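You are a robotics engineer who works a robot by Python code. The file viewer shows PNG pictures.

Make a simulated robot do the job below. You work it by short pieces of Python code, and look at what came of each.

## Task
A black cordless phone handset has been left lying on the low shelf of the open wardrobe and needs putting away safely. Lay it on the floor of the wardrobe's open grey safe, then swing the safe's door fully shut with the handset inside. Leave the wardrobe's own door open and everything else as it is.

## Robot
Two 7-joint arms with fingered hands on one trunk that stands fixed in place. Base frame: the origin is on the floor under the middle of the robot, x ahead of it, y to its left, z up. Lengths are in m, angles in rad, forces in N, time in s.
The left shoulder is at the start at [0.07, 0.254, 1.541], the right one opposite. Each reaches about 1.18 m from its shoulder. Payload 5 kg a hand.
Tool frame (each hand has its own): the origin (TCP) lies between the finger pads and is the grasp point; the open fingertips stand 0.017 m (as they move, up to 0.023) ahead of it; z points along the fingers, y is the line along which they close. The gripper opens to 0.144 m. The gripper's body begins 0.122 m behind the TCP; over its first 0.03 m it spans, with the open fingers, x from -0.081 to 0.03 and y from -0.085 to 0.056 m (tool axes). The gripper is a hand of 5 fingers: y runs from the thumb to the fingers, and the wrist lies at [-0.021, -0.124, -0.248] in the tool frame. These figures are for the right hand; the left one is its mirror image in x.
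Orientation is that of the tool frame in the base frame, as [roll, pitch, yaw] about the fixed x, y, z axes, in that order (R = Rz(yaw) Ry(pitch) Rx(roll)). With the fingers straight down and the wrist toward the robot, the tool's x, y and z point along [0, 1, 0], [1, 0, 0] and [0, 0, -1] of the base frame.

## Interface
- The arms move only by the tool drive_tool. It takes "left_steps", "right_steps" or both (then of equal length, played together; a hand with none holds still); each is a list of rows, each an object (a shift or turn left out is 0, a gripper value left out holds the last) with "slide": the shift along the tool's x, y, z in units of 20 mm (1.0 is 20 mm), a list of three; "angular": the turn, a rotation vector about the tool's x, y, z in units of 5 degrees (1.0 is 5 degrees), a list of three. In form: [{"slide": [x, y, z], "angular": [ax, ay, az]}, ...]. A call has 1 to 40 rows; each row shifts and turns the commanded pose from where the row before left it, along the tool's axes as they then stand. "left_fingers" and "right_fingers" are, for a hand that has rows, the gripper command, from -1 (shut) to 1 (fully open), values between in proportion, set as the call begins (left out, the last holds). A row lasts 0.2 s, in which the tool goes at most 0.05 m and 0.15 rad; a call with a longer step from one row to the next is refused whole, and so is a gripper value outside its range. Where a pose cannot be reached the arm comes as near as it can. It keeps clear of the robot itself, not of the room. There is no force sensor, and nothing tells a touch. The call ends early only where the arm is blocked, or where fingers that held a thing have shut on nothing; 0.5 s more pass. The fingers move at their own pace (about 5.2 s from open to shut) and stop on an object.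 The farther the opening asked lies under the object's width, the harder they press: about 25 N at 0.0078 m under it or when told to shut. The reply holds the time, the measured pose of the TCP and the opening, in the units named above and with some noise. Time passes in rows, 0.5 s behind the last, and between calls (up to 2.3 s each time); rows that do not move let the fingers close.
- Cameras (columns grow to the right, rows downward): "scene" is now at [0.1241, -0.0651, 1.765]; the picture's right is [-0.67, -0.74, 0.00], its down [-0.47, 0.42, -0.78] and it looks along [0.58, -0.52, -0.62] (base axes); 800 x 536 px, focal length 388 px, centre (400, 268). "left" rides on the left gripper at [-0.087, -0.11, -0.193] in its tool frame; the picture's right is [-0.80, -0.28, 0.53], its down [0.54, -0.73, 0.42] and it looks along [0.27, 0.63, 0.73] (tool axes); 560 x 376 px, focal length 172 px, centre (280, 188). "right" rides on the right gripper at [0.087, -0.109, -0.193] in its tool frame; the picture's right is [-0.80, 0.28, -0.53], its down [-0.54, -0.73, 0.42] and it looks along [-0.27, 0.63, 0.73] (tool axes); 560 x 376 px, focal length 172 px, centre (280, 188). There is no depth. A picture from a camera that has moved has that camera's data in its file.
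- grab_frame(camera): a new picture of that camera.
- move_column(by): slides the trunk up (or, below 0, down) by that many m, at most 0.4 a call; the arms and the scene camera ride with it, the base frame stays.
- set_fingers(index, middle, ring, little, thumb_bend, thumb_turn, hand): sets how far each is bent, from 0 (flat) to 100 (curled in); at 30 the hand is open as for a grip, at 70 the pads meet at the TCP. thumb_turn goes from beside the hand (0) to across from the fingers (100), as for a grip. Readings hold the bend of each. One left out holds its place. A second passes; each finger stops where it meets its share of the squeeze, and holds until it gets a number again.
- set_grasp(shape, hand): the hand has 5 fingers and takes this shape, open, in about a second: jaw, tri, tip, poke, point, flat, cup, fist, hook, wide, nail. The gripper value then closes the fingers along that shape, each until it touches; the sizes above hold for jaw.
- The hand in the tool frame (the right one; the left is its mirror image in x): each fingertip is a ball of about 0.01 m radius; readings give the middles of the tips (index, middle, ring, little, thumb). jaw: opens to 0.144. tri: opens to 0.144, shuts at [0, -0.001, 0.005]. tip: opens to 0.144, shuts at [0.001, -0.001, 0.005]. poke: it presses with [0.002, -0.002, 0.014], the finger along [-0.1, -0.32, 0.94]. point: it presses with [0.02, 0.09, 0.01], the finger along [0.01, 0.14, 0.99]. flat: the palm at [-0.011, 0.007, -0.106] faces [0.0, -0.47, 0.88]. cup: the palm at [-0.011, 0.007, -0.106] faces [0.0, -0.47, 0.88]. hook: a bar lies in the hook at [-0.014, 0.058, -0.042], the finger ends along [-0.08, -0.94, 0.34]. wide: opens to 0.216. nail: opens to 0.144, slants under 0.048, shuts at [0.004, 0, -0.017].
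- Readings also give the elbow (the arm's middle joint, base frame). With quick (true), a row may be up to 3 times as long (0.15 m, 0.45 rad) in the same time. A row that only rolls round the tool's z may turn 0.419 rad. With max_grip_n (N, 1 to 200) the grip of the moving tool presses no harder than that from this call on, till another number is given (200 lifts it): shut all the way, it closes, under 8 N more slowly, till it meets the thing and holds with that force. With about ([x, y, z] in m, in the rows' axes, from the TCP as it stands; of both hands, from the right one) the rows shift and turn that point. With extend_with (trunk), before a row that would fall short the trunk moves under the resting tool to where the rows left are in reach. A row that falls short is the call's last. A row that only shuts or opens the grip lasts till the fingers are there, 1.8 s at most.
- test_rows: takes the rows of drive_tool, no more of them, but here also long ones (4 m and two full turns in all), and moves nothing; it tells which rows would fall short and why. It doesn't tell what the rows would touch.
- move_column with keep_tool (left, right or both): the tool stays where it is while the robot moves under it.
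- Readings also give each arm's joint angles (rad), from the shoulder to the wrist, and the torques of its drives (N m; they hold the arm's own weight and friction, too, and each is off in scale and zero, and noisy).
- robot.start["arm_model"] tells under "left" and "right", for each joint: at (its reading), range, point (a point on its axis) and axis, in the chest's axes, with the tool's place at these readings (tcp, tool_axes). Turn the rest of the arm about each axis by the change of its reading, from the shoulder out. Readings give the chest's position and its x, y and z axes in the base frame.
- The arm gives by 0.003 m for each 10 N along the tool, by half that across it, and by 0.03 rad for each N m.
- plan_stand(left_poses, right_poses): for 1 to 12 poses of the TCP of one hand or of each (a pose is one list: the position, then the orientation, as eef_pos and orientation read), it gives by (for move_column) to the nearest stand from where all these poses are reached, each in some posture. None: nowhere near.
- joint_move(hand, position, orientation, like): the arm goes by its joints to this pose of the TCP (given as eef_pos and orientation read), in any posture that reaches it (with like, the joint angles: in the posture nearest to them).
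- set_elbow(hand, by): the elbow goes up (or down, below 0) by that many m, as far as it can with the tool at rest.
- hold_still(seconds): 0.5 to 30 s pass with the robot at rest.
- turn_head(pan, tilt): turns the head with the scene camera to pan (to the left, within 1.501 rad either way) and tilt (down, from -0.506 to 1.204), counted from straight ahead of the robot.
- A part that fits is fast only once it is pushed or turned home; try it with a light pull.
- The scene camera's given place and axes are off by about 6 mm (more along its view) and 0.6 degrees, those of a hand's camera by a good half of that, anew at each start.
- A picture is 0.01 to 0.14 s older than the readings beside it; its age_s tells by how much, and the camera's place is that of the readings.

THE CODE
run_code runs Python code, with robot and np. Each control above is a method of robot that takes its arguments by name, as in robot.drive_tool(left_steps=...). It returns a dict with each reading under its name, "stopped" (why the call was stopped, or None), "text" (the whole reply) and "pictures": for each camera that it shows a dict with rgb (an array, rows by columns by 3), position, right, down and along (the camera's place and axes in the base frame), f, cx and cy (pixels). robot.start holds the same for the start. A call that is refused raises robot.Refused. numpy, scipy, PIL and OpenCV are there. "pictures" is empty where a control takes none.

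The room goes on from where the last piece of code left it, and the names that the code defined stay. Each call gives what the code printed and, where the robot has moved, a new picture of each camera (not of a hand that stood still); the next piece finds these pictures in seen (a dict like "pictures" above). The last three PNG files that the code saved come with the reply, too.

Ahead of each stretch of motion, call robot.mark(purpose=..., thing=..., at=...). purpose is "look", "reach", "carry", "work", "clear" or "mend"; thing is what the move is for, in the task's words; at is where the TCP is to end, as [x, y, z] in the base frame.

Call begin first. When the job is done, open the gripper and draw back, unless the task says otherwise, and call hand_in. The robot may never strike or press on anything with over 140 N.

Request:
begin()

```text
The code runs in /workdir/runs/start0.
clock: 0.0
left_eef_pos: [0.5931, -0.1031, 1.2136]
left_orientation: [-3.139, 0.0, 1.571]
left_width: 0.1438
left_shape: jaw
left_bend: [30.0, 30.0, 30.0, 30.0, 30.0, 97.0]
left_fingertips: [[-0.009, 0.0806, 0.0051], [0.0153, 0.0821, 0.0054], [0.0385, 0.0831, -0.0003], [0.0615, 0.0796, -0.0277], [0.0, -0.0822, 0.003]]
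left_joint angles: [0.862, 0.157, -1.094, 2.068, 0.29, -2.011, 1.21]
left_joint torques: [33.37, -5.72, 13.22, 10.98, -1.96, 0.88, 0.8]
left_elbow: [0.433, 0.2996, 1.25]
right_eef_pos: [0.4268, -0.4876, 1.2453]
right_orientation: [-3.14, -0.003, 1.572]
right_width: 0.1436
right_shape: jaw
right_bend: [30.0, 30.0, 30.0, 30.0, 30.0, 97.0]
right_fingertips: [[0.0088, 0.0815, 0.005], [-0.0154, 0.0816, 0.0059], [-0.0392, 0.0825, 0.0002], [-0.0606, 0.0806, -0.0266], [-0.0004, -0.0832, 0.0022]]
right_joint angles: [0.318, 2.206, -0.874, 2.52, 0.649, -0.408, 1.365]
right_joint torques: [9.67, 28.01, 13.43, -2.81, -0.98, 0.52, 0.0]
right_elbow: [0.0094, -0.6459, 1.793]
trunk travel left (down, up): [-0.638, 0.302]
chest position: [0.006, -0.0045, 1.5408]
chest axes: [[1.0, 0.0004, -0.0037], [-0.0004, 1.0, 0.0026], [0.0037, -0.0026, 1.0]]
head pan, tilt: [-0.731, 0.67]
at 0 s; pictures: scene, right, left
```

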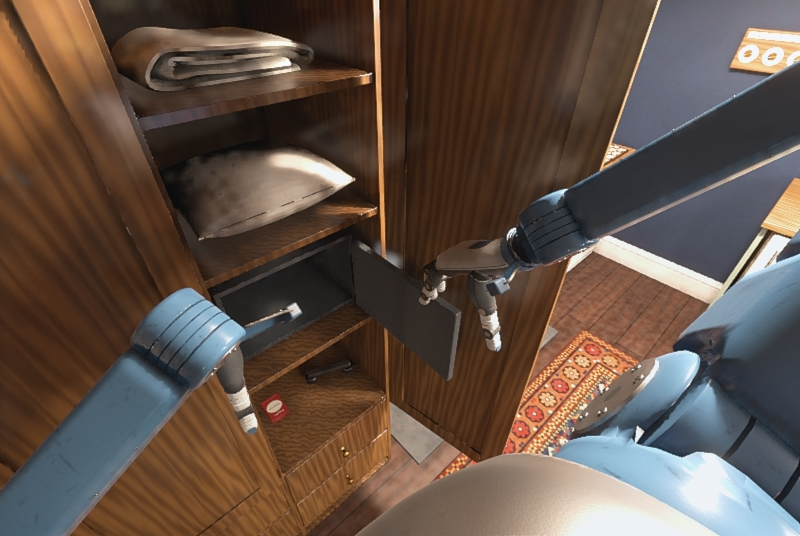

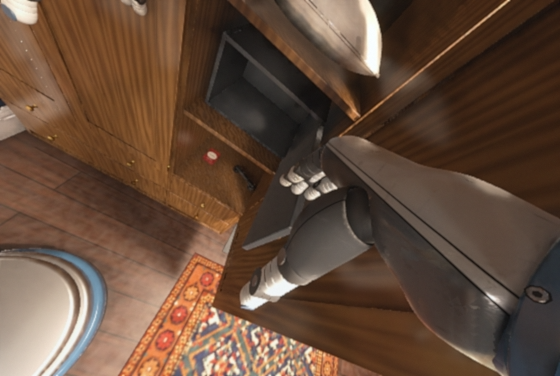

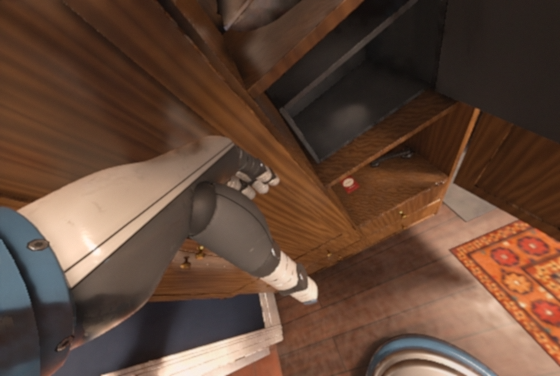

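```python
import json, pickle
from PIL import Image
print(robot.start.keys())
P0=robot.start['pictures']
for k,v in P0.items():
    print(k,{a:(b if a!='rgb' else b.shape) for a,b in v.items()})
print(json.dumps(robot.start['arm_model'],default=lambda o:np.array(o).tolist()))
def crop(p,box,s,name):
    im=Image.fromarray(p['rgb']).crop(box)
    im=im.resize((im.width*s,im.height*s),Image.BICUBIC); im.save(name)
crop(P0['scene'],(190,200,490,500),4,'a.png')
crop(P0['right'],(160,10,380,270),4,'b.png')
crop(P0['left'],(260,0,560,260),4,'c.png')
```

```text
dict_keys(['stopped', 'text', 'clock', 'left_eef_pos', 'left_orientation', 'left_width', 'left_shape', 'left_bend', 'left_fingertips', 'left_joint angles', 'left_joint torques', 'left_elbow', 'right_eef_pos', 'right_orientation', 'right_width', 'right_shape', 'right_bend', 'right_fingertips', 'right_joint angles', 'right_joint torques', 'right_elbow', 'trunk travel left (down, up)', 'chest position', 'chest axes', 'head pan, tilt', 'pictures', 'arm_model'])
scene {'position': array([ 0.1241, -0.0651,  1.765 ]), 'right': array([-6.679e-01, -7.442e-01,  6.000e-04]), 'down': array([-0.4653,  0.417 , -0.7808]), 'along': array([ 0.5809, -0.5218, -0.6248]), 'f': 387.6, 'cx': 400.0, 'cy': 268.0, 'age_s': 0.114, 'rgb': (536, 800, 3)}
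right {'position': array([ 0.3179, -0.4024,  1.4385]), 'right': array([ 0.2871, -0.7972,  0.5311]), 'down': array([-0.7245, -0.5434, -0.424 ]), 'along': array([ 0.6266, -0.2631, -0.7336]), 'f': 171.7, 'cx': 280.0, 'cy': 188.0, 'age_s': 0.104, 'rgb': (376, 560, 3)}
left {'position': array([ 0.4839, -0.1909,  1.4072]), 'right': array([-0.2831, -0.7966, -0.5342]), 'down': array([-0.7275,  0.5412, -0.4216]), 'along': array([ 0.625 ,  0.2692, -0.7327]), 'f': 171.7, 'cx': 280.0, 'cy': 188.0, 'age_s': 0.122, 'rgb': (376, 560, 3)}
{"left": {"at": [0.86132, 0.15778, -1.09397, 2.06804, 0.28972, -2.00992, 1.21004], "range": [[-1.15192, 2.96706], [-0.40143, 2.56563], [-2.56563, 2.56563], [0.03491, 2.51327], [-2.86234, 2.86234], [-2.00713, 2.00713], [-3.00197, 3.00197]], "point": [[0.0643, 0.1757, 0.0002], [0.0643, 0.2577, 0.0], [0.1698, 0.2795, -0.09], [0.4303, 0.2996, -0.2908], [0.4598, 0.1729, -0.2322], [0.4587, -0.0752, -0.075], [0.4921, -0.0754, -0.1187]], "axis": [[0.0, -1.0, 0.0026], [0.6486, 0.002, 0.7611], [-0.7517, -0.1555, 0.6409], [-0.5214, -0.4551, -0.7218], [0.0036, 0.8447, -0.5352], [-0.7434, -0.3557, -0.5664], [-0.6069, 0.0029, 0.7948]], "slides": [false, false, false, false, false, false, false], "tcp": [0.5846, -0.0974, -0.3223], "tool_axes": [[-0.0006, 1.0, -0.0041], [1.0, 0.0006, 0.0064], [0.0064, -0.0041, -1.0]]}, "right": {"at": [0.3173, 2.20627, -0.87371, 2.5206, 0.64926, -0.40893, 1.36502], "range": [[-1.15192, 2.96706], [-0.40143, 2.56563], [-2.56563, 2.56563], [0.03491, 2.51327], [-2.86234, 2.86234], [-2.00713, 2.00713], [-3.00197, 3.00197]], "point": [[0.0643, -0.1677, 0.0011], [0.0643, -0.2498, 0.0013], [0.038, -0.3625, 0.0807], [0.0049, -0.6418, 0.2525], [0.1098, -0.6176, 0.1588], [0.2919, -0.5036, -0.0415], [0.3252, -0.5037, -0.0852]], "axis": [[0.0, -1.0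, 0.0026], [-0.9489, -0.0008, -0.3155], [-0.1873, -0.8033, 0.5653], [0.5645, 0.3829, 0.7312], [0.6201, 0.388, -0.6819], [0.7791, -0.2019, 0.5936], [0.6058, -0.0015, -0.7956]], "slides": [false, false, false, false, false, false, false], "tcp": [0.4174, -0.4828, -0.2891], "tool_axes": [[-0.001, 1.0, -0.0027], [1.0, 0.0011, 0.005], [0.005, -0.0027, -1.0]]}}
at 0 s; pictures: a.png, b.png, c.png
```

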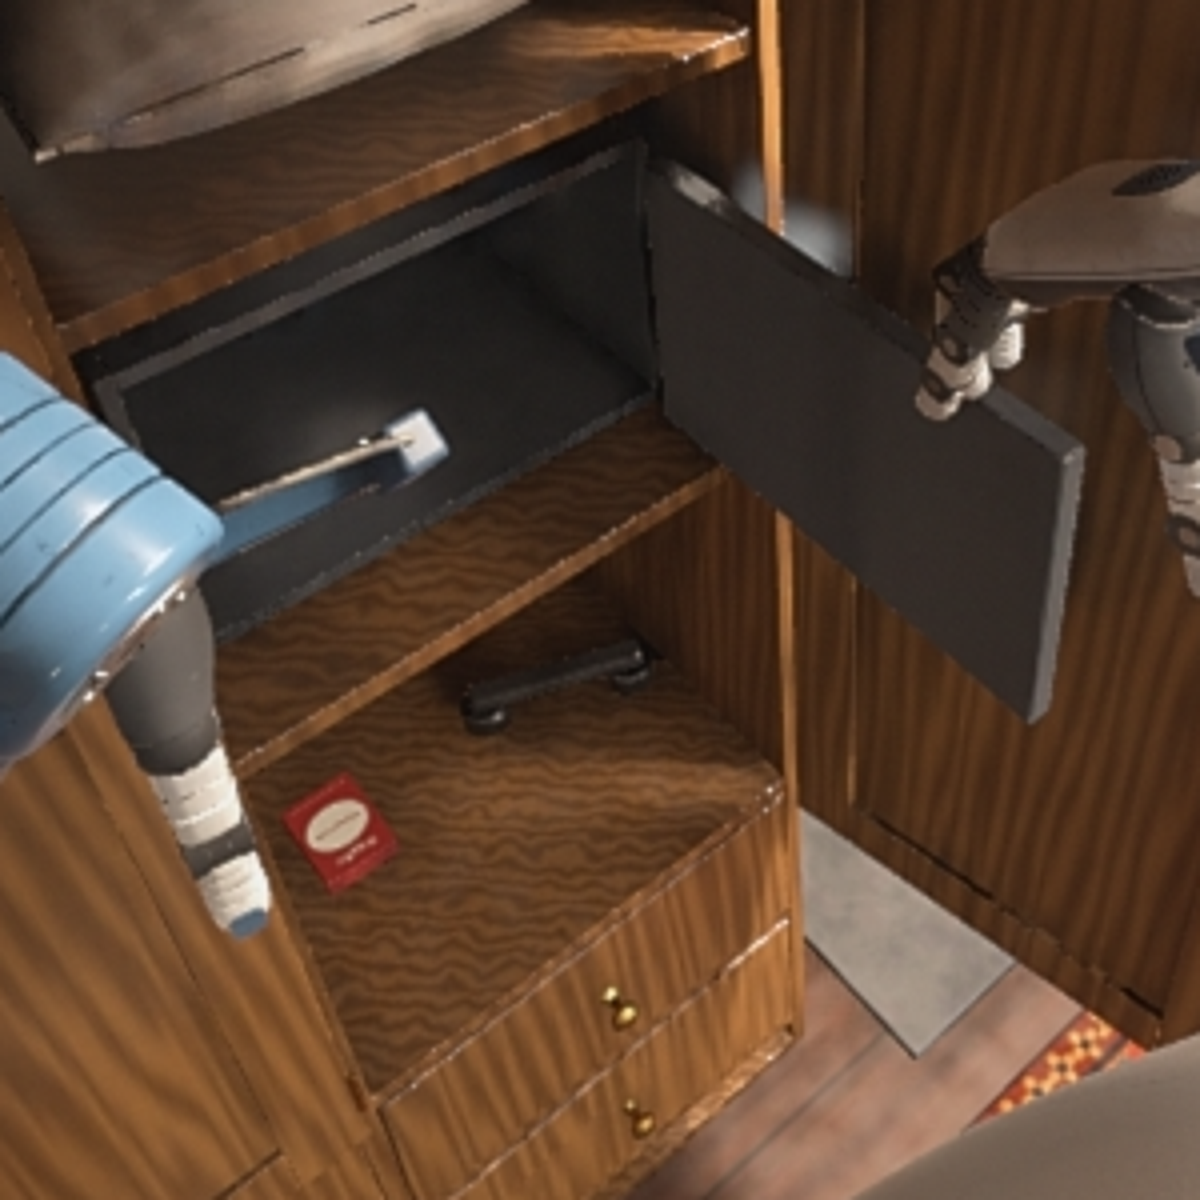

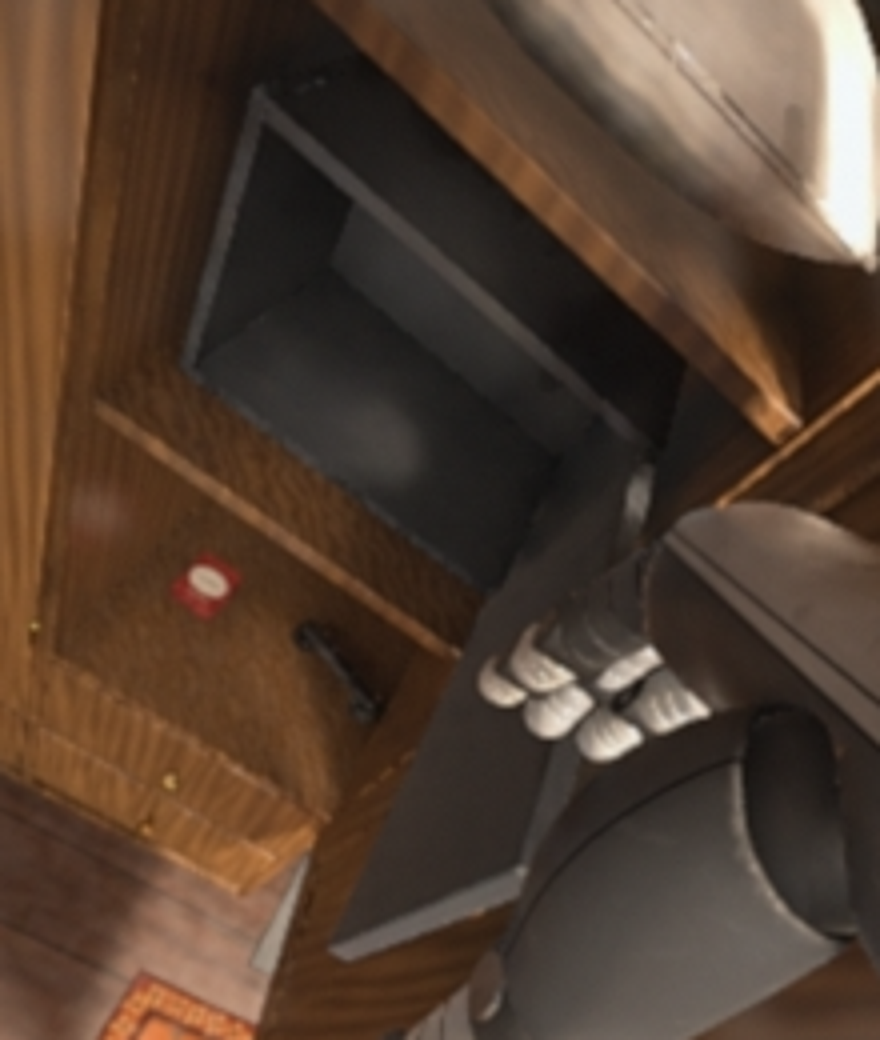

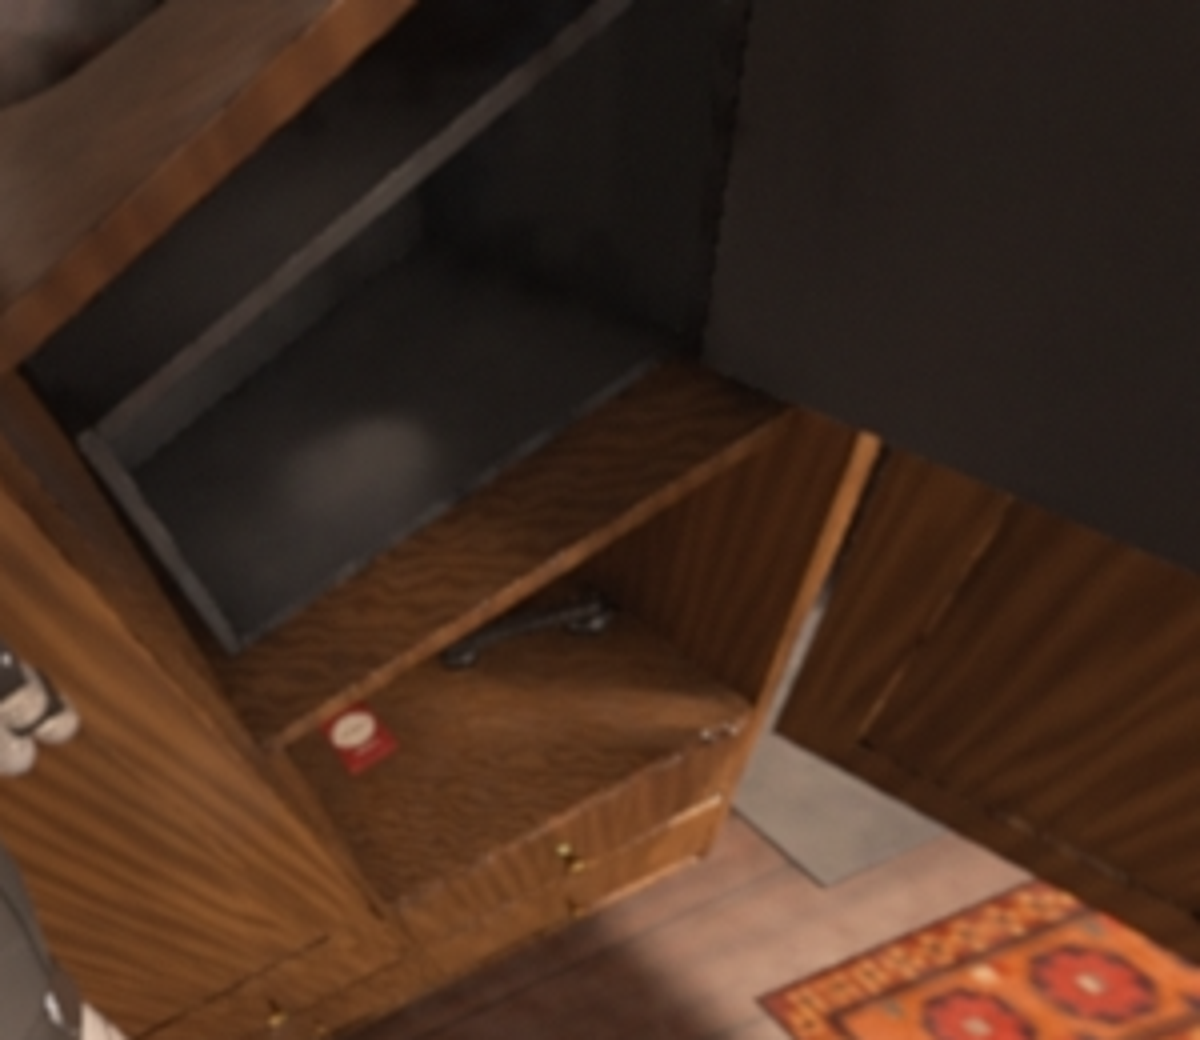

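```python
np.set_printoptions(precision=4,suppress=True,linewidth=160)
def ray(p,u,v):
    d=np.array(p['along'])+np.array(p['right'])*(u-p['cx'])/p['f']+np.array(p['down'])*(v-p['cy'])/p['f']
    return np.array(p['position']),d/np.linalg.norm(d)
def proj(p,X):
    d=np.array(X)-p['position']; z=d@p['along']
    return np.stack([p['cx']+p['f']*(d@p['right'])/z,p['cy']+p['f']*(d@p['down'])/z],-1)
def tri(obs):
    A=np.zeros((3,3));b=np.zeros(3)
    for p,u,v in obs:
        o,d=ray(p,u,v);M=np.eye(3)-np.outer(d,d);A+=M;b+=M@o
    X=np.linalg.solve(A,b)
    return X,[np.round(proj(p,X)-[u,v],1) for p,u,v in obs]
def onplane(p,u,v,ax,val):
    o,d=ray(p,u,v);return o+d*(val-o[ax])/d[ax]
S=lambda u,v:(P0['scene'],190+u/4,200+v/4)
Rr=lambda u,v:(P0['right'],160+u/4,10+v/4)
L=lambda u,v:(P0['left'],260+u/4,v/4)
F={'card':[S(337,826),Rr(208,581),L(352,731)],
'hsL':[S(485,712),Rr(307,637),L(458,655)],
'hsR':[S(630,668),Rr(366,712),L(590,617)],
'knob':[S(624,1015),Rr(170,782),L(575,862)],
'safeTL':[S(95,385),Rr(260,90),L(82,437)],
'safeBL':[Rr(186,368),L(232,652)],
'safeTR':[S(643,142),Rr(650,450)],
'safeBRin':[S(648,385),L(665,355)],
'doorB':[S(1030,725),Rr(332,950)],
'doorT':[S(1065,455),Rr(520,870)],
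'doorHB':[S(665,415),L(700,362)],
'shelfL':[S(238,772),Rr(98,405),L(272,745)],
'lowR':[S(783,790),Rr(325,820),L(750,715)],
'lowL':[S(375,1100),Rr(52,655),L(385,912)],
'upR':[S(748,30),Rr(800,425)],
'safeBackR':[S(478,245),Rr(555,458),L(430,245)],
'footR':[S(798,1040),Rr(245,893),L(705,858)],
'mat':[S(915,1057),L(825,885)],
}
for k,o in F.items(): print(k,*tri(o))
```

```text
card [ 0.9699 -0.2442  0.5634] [array([ 0.3, -2.1]), array([-0.7,  0.9]), array([-0.7,  0.2])]
hsL [ 0.9887 -0.4037  0.5575] [array([ 0.5, -2. ]), array([-0.9,  0.8]), array([-0.8,  0. ])]
hsR [ 0.9517 -0.5436  0.5332] [array([ 1.5, -1.6]), array([-0.6,  0.2]), array([-1.4,  0.4])]
knob [ 0.7344 -0.3635  0.427 ] [array([ 0.4, -2.5]), array([-0.1,  0.8]), array([-1.4,  1. ])]
safeTL [ 0.8529 -0.1814  1.199 ] [array([ 0.9, -3.1]), array([-1.8,  1.5]), array([-0.9,  0.6])]
safeBL [ 0.8538 -0.1841  0.9731] [array([-0.6,  0.3]), array([-0.1, -0.7])]
safeTR [ 0.8395 -0.536   1.2   ] [array([ 0.4, -1.2]), array([-1.1,  0.2])]
safeBRin [ 0.8741 -0.5408  0.9511] [array([0.1, 0.4]), array([-0.1, -0.5])]
doorB [ 0.4777 -0.5443  0.9332] [array([0.2, 0.1]), array([ 0. , -0.2])]
doorT [ 0.4833 -0.5524  1.1628] [array([0.3, 0.4]), array([ 0.3, -0.4])]
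doorHB [ 0.8182 -0.5162  0.9833] [array([-0.4, -1.6]), array([0.4, 1.9])]
shelfL [ 0.7672 -0.1622  0.9558] [array([ 1.4, -3.3]), array([-0.1,  1.4]), array([-2. ,  1.7])]
lowR [ 0.7611 -0.5704  0.5219] [array([ 0.5, -2.1]), array([-0.2,  0.4]), array([-1.3,  1.2])]
lowL [ 0.757  -0.1566  0.534 ] [array([-0. , -1.3]), array([-1.1,  0.9]), array([-0.5, -0.6])]
upR [ 0.7609 -0.568   1.3062] [array([ 1.4, -1.9]), array([-2.4, -0. ])]
safeBackR [ 1.0869 -0.5193  0.9935] [array([-2.1, -3.9]), array([-2.9,  1.1]), array([ 3. , -1.5])]
footR [ 0.7617 -0.58    0.0406] [array([ 0.6, -3.4]), array([-1.4,  1.5]), array([-2. , -0.3])]
mat [ 0.6576 -0.6644  0.0314] [array([ 1.4, -1.9]), array([-1.7,  1. ])]
at 0 s; pictures: none, as the robot has not moved
```

```python
def avg(cam,n=5):
    fr=[robot.grab_frame(camera=cam)['pictures'][cam] for _ in range(n)]
    p=dict(fr[-1]); p['rgbf']=np.mean([f['rgb'].astype(float) for f in fr],0); p['rgb']=p['rgbf'].round().astype(np.uint8)
    for k in ['position','right','down','along']: p[k]=np.mean([f[k] for f in fr],0)
    return p
A0={c:avg(c) for c in ['scene','right','left']}
for c in A0: print(c,A0[c]['position'],A0[c]['along'])
import cv2
def zoom(p,box,s,name,g=0.6,grid=20,segs=None,pts=None):
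    a=p.get('rgbf',p['rgb'].astype(float))[box[1]:box[3],box[0]:box[2]]
    a=cv2.resize(a,None,fx=s,fy=s,interpolation=cv2.INTER_CUBIC)
    a=(255*(np.clip(a,0,255)/255)**g).astype(np.uint8).copy()
    T=lambda uv:(int(round((uv[0]-box[0])*s)),int(round((uv[1]-box[1])*s)))
    if grid:
        for u in range(-(-box[0]//grid)*grid,box[2],grid):
            x=(u-box[0])*s; cv2.line(a,(x,0),(x,8),(0,255,0),1); cv2.putText(a,str(u),(x+2,20),0,0.4,(0,255,0),1)
        for v in range(-(-box[1]//grid)*grid,box[3],grid):
            y=(v-box[1])*s; cv2.line(a,(0,y),(8,y),(0,255,0),1); cv2.putText(a,str(v),(10,y+4),0,0.4,(0,255,0),1)
    for sg in (segs or []):
        X=np.linspace(sg[0],sg[1],20); X=X[(X-p['position'])@p['along']>0.03]
        uv=proj(p,X)
        for i in range(len(uv)-1):
            if np.abs(uv[i:i+2]).max()<5000: cv2.line(a,T(uv[i]),T(uv[i+1]),(0,255,255),1,cv2.LINE_AA)
    for X in (pts if pts is not None else []):
        cv2.circle(a,T(proj(p,X)),3,(255,0,255),1,cv2.LINE_AA)
    Image.fromarray(a).save(name)
zoom(A0['scene'],(180,180,620,520),3,'a.png')
zoom(A0['right'],(100,0,460,376),3,'b.png')
zoom(A0['left'],(140,0,560,376),3,'c.png')
```

```text
scene [ 0.1241 -0.0651  1.765 ] [ 0.5809 -0.5218 -0.6248]
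right [ 0.3179 -0.4024  1.4385] [ 0.6266 -0.2631 -0.7336]
left [ 0.4839 -0.1909  1.4072] [ 0.625   0.2692 -0.7327]
at 0 s; pictures: a.png, b.png, c.png
```

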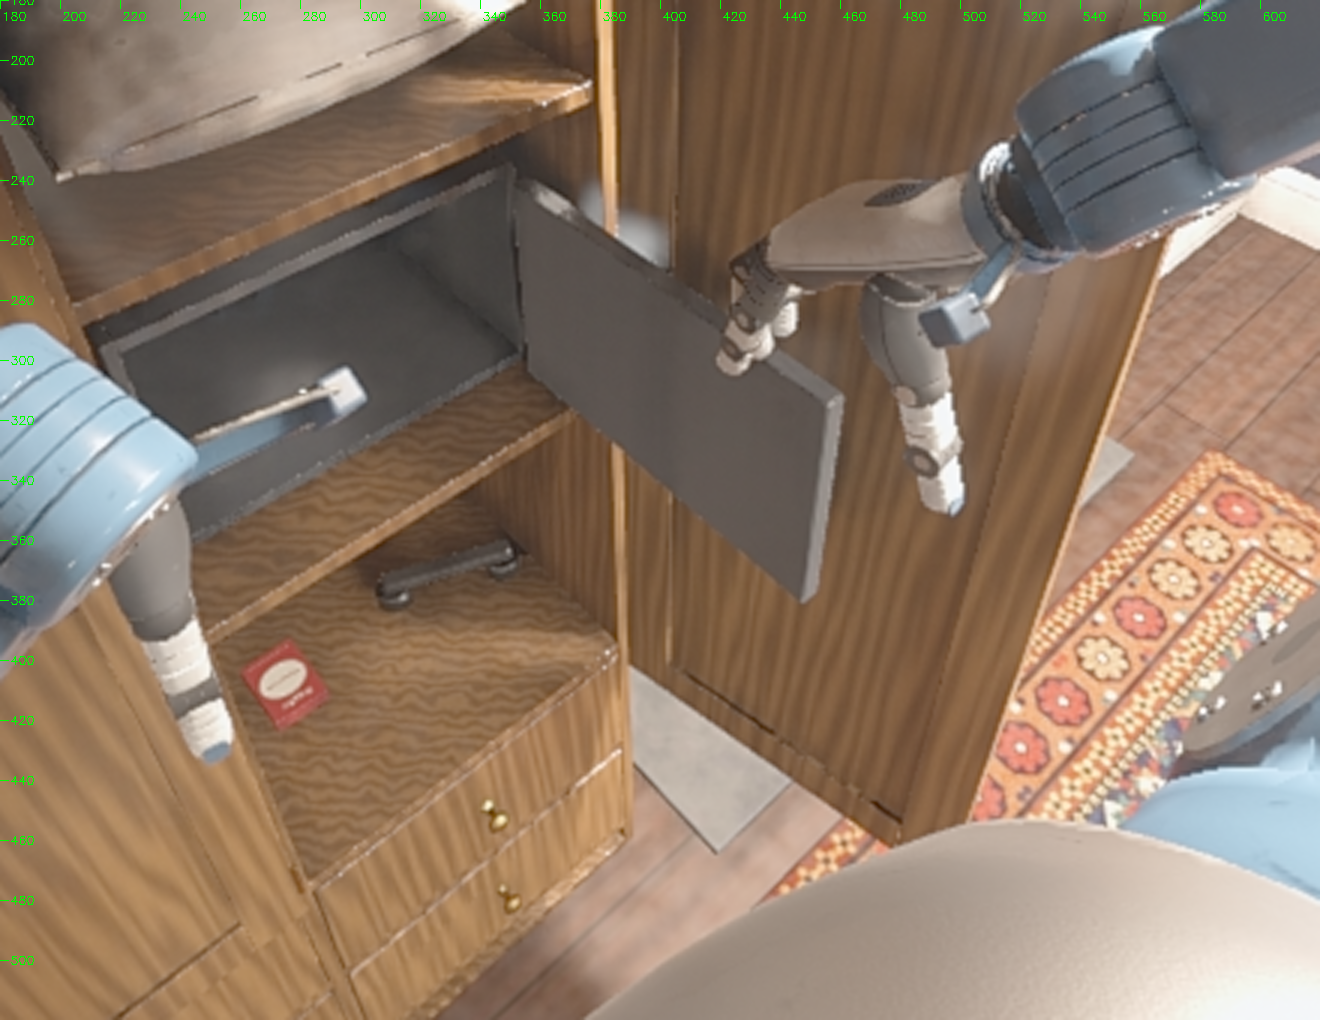

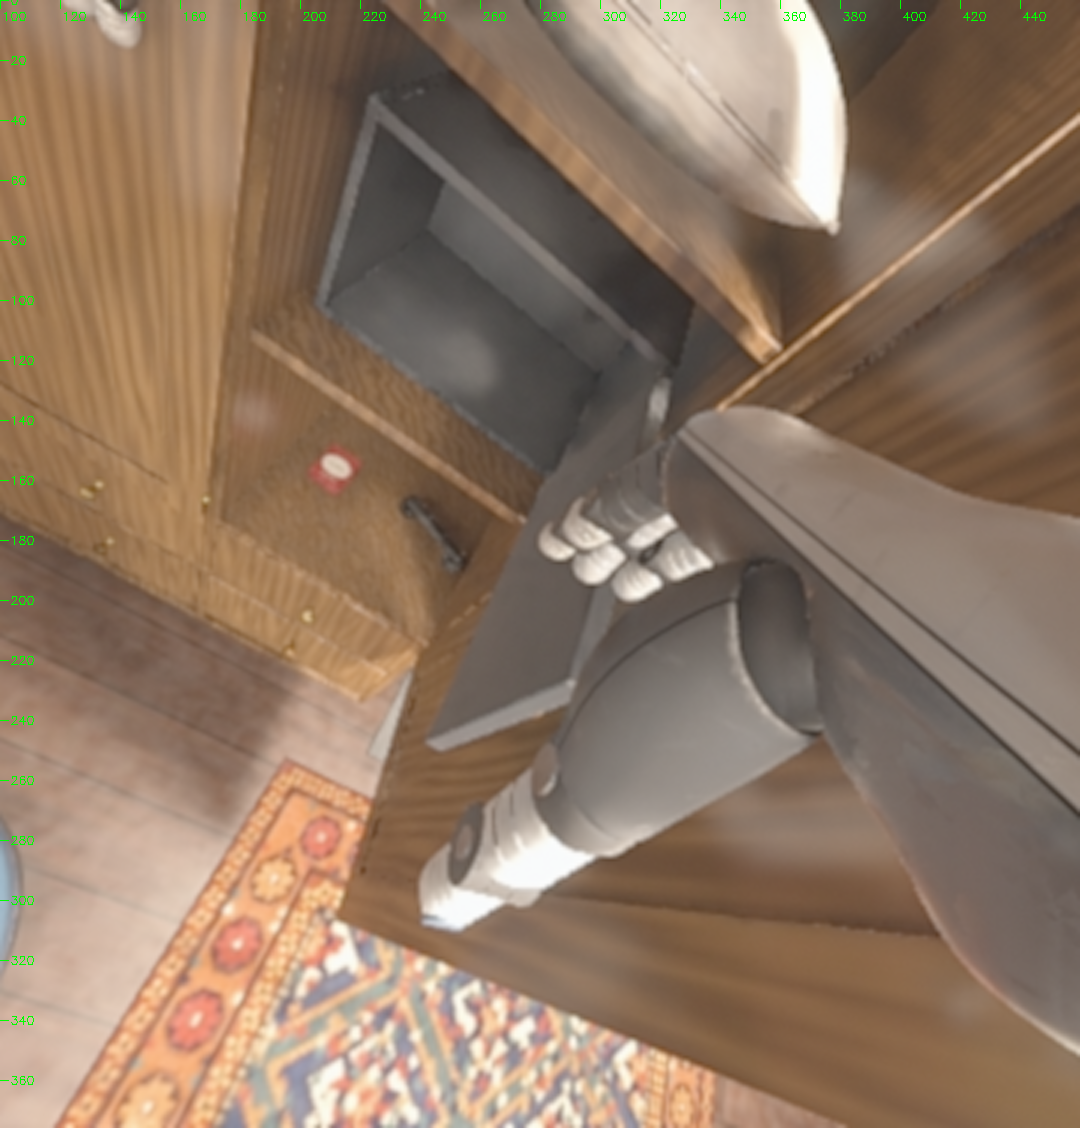

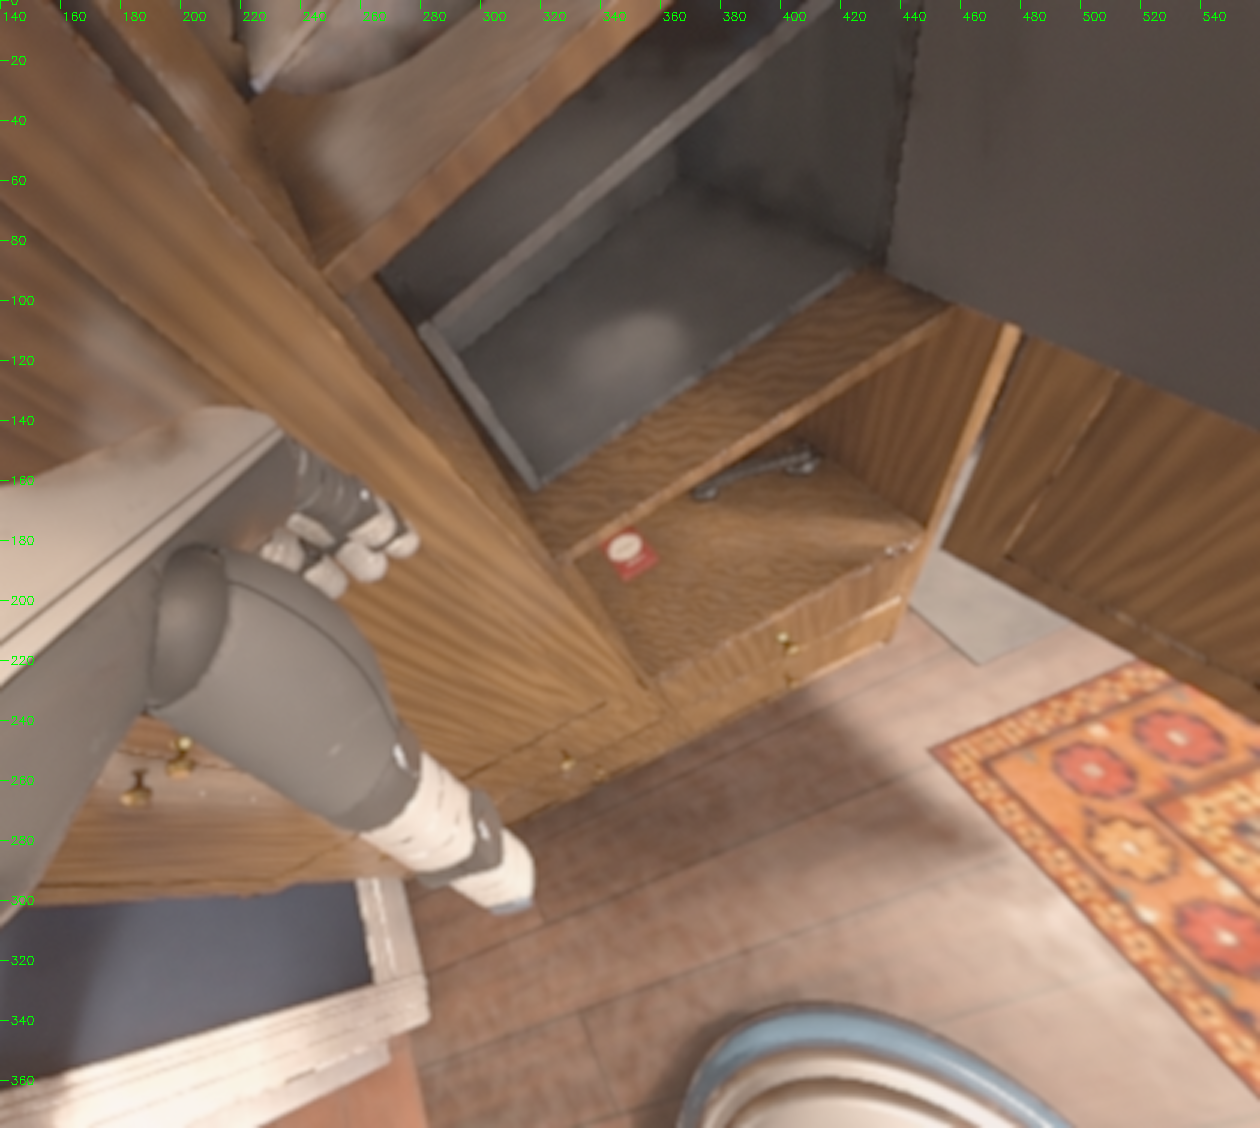

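```python
from scipy.optimize import least_squares
from scipy.spatial.transform import Rotation as Rot
s3=lambda u,v:('scene',180+u/3,180+v/3)
r3=lambda u,v:('right',100+u/3,v/3)
l3=lambda u,v:('left',140+u/3,v/3)
G={'mat':[s3(718,852),r3(369,756),l3(978,664)],
'rug':[r3(287,760),l3(927,748)],'f1':[r3(321,837),l3(1093,770)],'f2':[r3(273,879),l3(1130,848)],'f3':[r3(236,943),l3(1226,936)],
'knob1':[s3(498,820),r3(306,617),l3(792,646)],'knob2':[s3(512,902),r3(290,651)],
'card':[s3(283,679),r3(336,466),l3(624,548)],
'TL':[s3(101,349),r3(374,97),l3(421,327)],'TLi':[s3(119,353),r3(377,122)],'BL':[r3(319,305),l3(534,489)],
'TR':[s3(513,166),r3(669,366)],
'pilL':[s3(57,178),l3(255,90)],'pilR':[('scene',355,179),r3(834,232)],
'doorB':[s3(802,602),r3(428,742)],'doorT':[s3(828,402),r3(571,682)],
'panel':[s3(240,926),r3(165,483),l3(606,703)],'wpanel':[s3(672,663),l3(1006,556)],
'upR':[s3(590,83),r3(779,349)],'lowL':[s3(313,888),r3(219,521),l3(650,685)],'lowR':[s3(617,650),r3(424,645),l3(922,536)],
'hsL':[s3(394,594),r3(411,508),l3(704,492)],'hsR':[s3(503,562),r3(455,564),l3(802,463)],
}
def adj(p,d):
    q=dict(p);R=Rot.from_rotvec(d[3:]).as_matrix();q['position']=p['position']+d[:3]
    for k in['right','down','along']:q[k]=R@p[k]
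    return q
names=list(G);X0=np.array([tri([(A0[c],u,v) for c,u,v in G[n]])[0] for n in names])
cams=['scene','right','left'];sig={'scene':[.005]*3+[.008]*3,'right':[.003]*3+[.006]*3,'left':[.003]*3+[.006]*3}
def res(x):
    C={c:adj(A0[c],x[6*i:6*i+6]) for i,c in enumerate(cams)};X=dict(zip(names,x[18:].reshape(-1,3)));r=[]
    for i,c in enumerate(cams): r+=list(x[6*i:6*i+6]/sig[c])
    for n in names:
        for c,u,v in G[n]: r+=list((proj(C[c],X[n])-[u,v])/0.5)
    for n in['mat','rug','f1','f2','f3']: r.append((X[n][2]-0.006)/0.005)
    r+=list((X['doorB']-X['doorT'])[:2]/0.002)+list((X['TL']-X['BL'])[:2]/0.002)+list((X['knob1']-X['knob2'])[:2]/0.002)
    r+=[(X['TL'][2]-X['TR'][2])/0.002,(X['lowL'][2]-X['lowR'][2])/0.003,(X['upR'][1]-X['lowR'][1])/0.003,(X['hsL'][2]-X['hsR'][2])/0.004]
    return np.array(r)
o=least_squares(res,np.r_[np.zeros(18),X0.ravel()],loss='soft_l1')
print(o.x[:18].reshape(3,6),np.sqrt(np.mean(o.fun**2)))
C0={c:adj(A0[c],o.x[6*i:6*i+6]) for i,c in enumerate(cams)}
for n,X in zip(names,o.x[18:].reshape(-1,3)): print(n,X,[np.round(proj(C0[c],X)-[u,v],1) for c,u,v in G[n]])
zoom(A0['scene'],(295,345,365,395),14,'a.png',grid=10)
```

```text
[[-0.0024  0.0018  0.0057 -0.0008 -0.0019 -0.0045]
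 [ 0.0043 -0.0011 -0.001  -0.0025  0.0088  0.0042]
 [-0.002   0.0004 -0.0009  0.0077 -0.0038 -0.0044]] 0.6507351461315416
mat [ 0.6628 -0.671   0.0054] [array([ 0.2, -0. ]), array([-0.3, -0.5]), array([ 0.1, -0.1])]
rug [ 0.5714 -0.5002  0.0051] [array([-0.2, -0.4]), array([ 0.2, -0. ])]
f1 [ 0.4543 -0.6638  0.0068] [array([-0. ,  0.4]), array([-0.1, -0.1])]
f2 [ 0.3489 -0.6137  0.0066] [array([0.1, 0.2]), array([-0.1,  0. ])]
f3 [ 0.2294 -0.6139  0.0075] [array([0.5, 0.4]), array([-0.2,  0.1])]
knob1 [ 0.7378 -0.3652  0.413 ] [array([-0. , -0.1]), array([0.9, 0.1]), array([-0.2,  0.7])]
knob2 [ 0.7382 -0.3652  0.1932] [array([0.2, 0. ]), array([-0.2, -0.3])]
card [ 0.973  -0.2448  0.5569] [array([-0.2, -0. ]), array([-0.,  0.]), array([0.3, 0. ])]
TL [ 0.8577 -0.1817  1.1968] [array([ 0.3, -1.2]), array([-0.1,  0. ]), array([-0.5,  0.4])]
TLi [ 0.8582 -0.1904  1.1827] [array([0. , 0.3]), array([ 0.3, -0.1])]
BL [ 0.8582 -0.1817  0.9651] [array([-0.3, -0.1]), array([ 0.2, -0.2])]
TR [ 0.8436 -0.5401  1.1986] [array([-0.6,  0.3]), array([0.4, 0.6])]
pilL [ 0.809  -0.1855  1.3666] [array([-0.1,  0.2]), array([ 0.1, -0.1])]
pilR [ 0.8063 -0.543   1.373 ] [array([ 0. , -0.1]), array([-0.1, -0. ])]
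doorB [ 0.4726 -0.5405  0.9486] [array([0.1, 0.1]), array([ 0.2, -0. ])]
doorT [ 0.4723 -0.5412  1.1834] [array([0.2, 0. ]), array([-0.1, -0.2])]
panel [ 0.7378 -0.084   0.5943] [array([-0.1, -0.1]), array([ 0.4, -0.1]), array([0.1, 0.8])]
wpanel [ 0.6791 -0.5872  0.5711] [array([ 0.1, -0.1]), array([-0.1,  0.1])]
upR [ 0.7658 -0.5714  1.3042] [array([ 0.1, -0.2]), array([-0.2, -0. ])]
lowL [ 0.7612 -0.157   0.5191] [array([-0.5,  0.1]), array([-0.2,  0.5]), array([ 0.7, -1.3])]
lowR [ 0.7623 -0.5715  0.5184] [array([-0.2, -0. ]), array([ 0. , -0.3]), array([0.3, 0.1])]
hsL [ 1.0019 -0.4089  0.5346] [array([-0.1,  0.1]), array([-0.2,  0.6]), array([-0.2, -0.7])]
hsR [ 0.9493 -0.5422  0.5337] [array([ 0.6, -0.1]), array([-0.6, -0.5]), array([-0.1, -0.1])]
at 0 s; pictures: a.png
```

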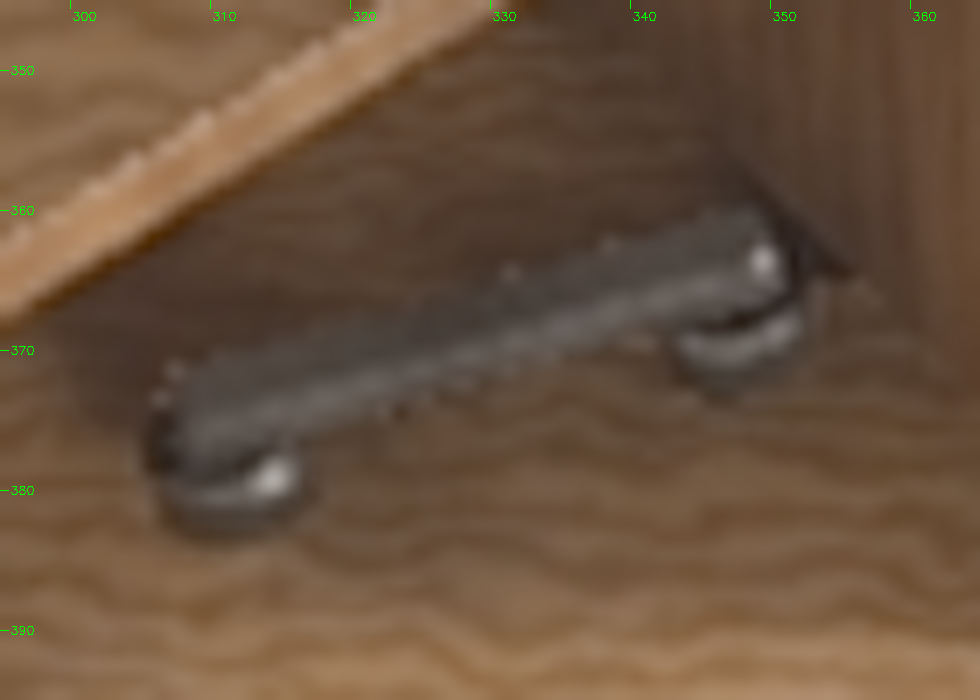

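```python
def box(x0,x1,y0,y1,z0,z1):
    c=[np.array([x,y,z]) for x in(x0,x1) for y in(y0,y1) for z in(z0,z1)]
    return [(c[i],c[j]) for i in range(8) for j in range(i+1,8) if bin(i^j).count('1')==1]
cs=C0['scene'];cr=C0['right'];cl=C0['left']
# wardrobe door free edge: vertical line seen by scene and right
def vline(obs):
    A=[];b=[]
    for p,u,v in obs:
        o_,d=ray(p,u,v);n=np.array([-d[1],d[0]]);n/=np.linalg.norm(n);A.append(n);b.append(n@o_[:2])
    return np.linalg.lstsq(np.array(A),np.array(b),rcond=None)[0]
print('wdoor edge',vline([(cs,*s3(1168,240)[1:]),(cs,*s3(975,800)[1:]),(cs,658,2),(cr,*r3(340,918)[1:]),(cr,*r3(840,1125)[1:])]))
print('wdoor panel near edge',vline([(cs,*s3(1040,300)[1:]),(cs,*s3(902,825)[1:]),(cr,*r3(930,937)[1:]),(cr,*r3(560,900)[1:])]))
print('right wall front',vline([(cs,*s3(602,20)[1:]),(cs,*s3(617,600)[1:]),(cl,*l3(1005,325)[1:]),(cl,*l3(925,520)[1:]),(cr,*r3(1075,118)[1:]),(cr,*r3(722,404)[1:])]))
print('left door edge',vline([(cr,*r3(258,5)[1:]),(cr,*r3(210,480)[1:]),(cl,*l3(130,105)[1:]),(cl,*l3(640,680)[1:])]))
print('safe door hinge edge',vline([(cs,*s3(517,200)[1:]),(cs,*s3(527,365)[1:]),(cl,*l3(920,5)[1:]),(cl,*l3(887,270)[1:]),(cr,*r3(655,378)[1:])]))
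for n,(c,u,v),z in[('safe floor front L',r3(330,305),.973),('safe floor front R',r3(540,468),.973),('sf',s3(200,537),.973),('sf',s3(515,350),.973),('sf',l3(540,478),.973),('sf',l3(850,265),.973),('back',r3(428,232),.973),('back',r3(598,373),.973),('back',l3(680,178),.973),('back',s3(392,245),.973),('doorHB',s3(528,372),.96),('doorHB',l3(887,272),.96),('doorbot',l3(1255,424),.96)]:
    print(n,c,onplane(C0[c],u,v,2,z))
segs=box(.765,1.25,-.571,-.157,.527,.547)+box(.765,1.25,-.571,-.157,.935,.955)+box(.765,1.25,-.571,-.157,1.284,1.304)+box(.852,1.11,-.54,-.182,.955,1.198)+box(.475,.84,-.56,-.54,.958,1.19)
zoom(cs,(180,180,500,520),3,'a.png',segs=segs)
zoom(cr,(140,0,400,270),4,'b.png',segs=segs)
zoom(cl,(220,0,560,260),4,'c.png',segs=segs)
```

```text
wdoor edge [ 0.3253 -0.6523]
wdoor panel near edge [ 0.3762 -0.6203]
right wall front [ 0.7674 -0.5798]
left door edge [ 0.7383 -0.1485]
safe door hinge edge [ 0.8402 -0.5362]
safe floor front L right [ 0.8618 -0.1935  0.973 ]
safe floor front R right [ 0.854  -0.5161  0.973 ]
sf scene [ 0.8502 -0.1953  0.973 ]
sf scene [ 0.8587 -0.5336  0.973 ]
sf left [ 0.8594 -0.1925  0.973 ]
sf left [ 0.8573 -0.5173  0.973 ]
back right [ 1.1354 -0.1945  0.973 ]
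back right [ 1.1404 -0.5352  0.973 ]
back left [ 1.1301 -0.5297  0.973 ]
back scene [ 1.0912 -0.535   0.973 ]
doorHB scene [ 0.8358 -0.5316  0.96  ]
doorHB left [ 0.8372 -0.5342  0.96  ]
doorbot left [ 0.5909 -0.5373  0.96  ]
at 0 s; pictures: a.png, b.png, c.png
```

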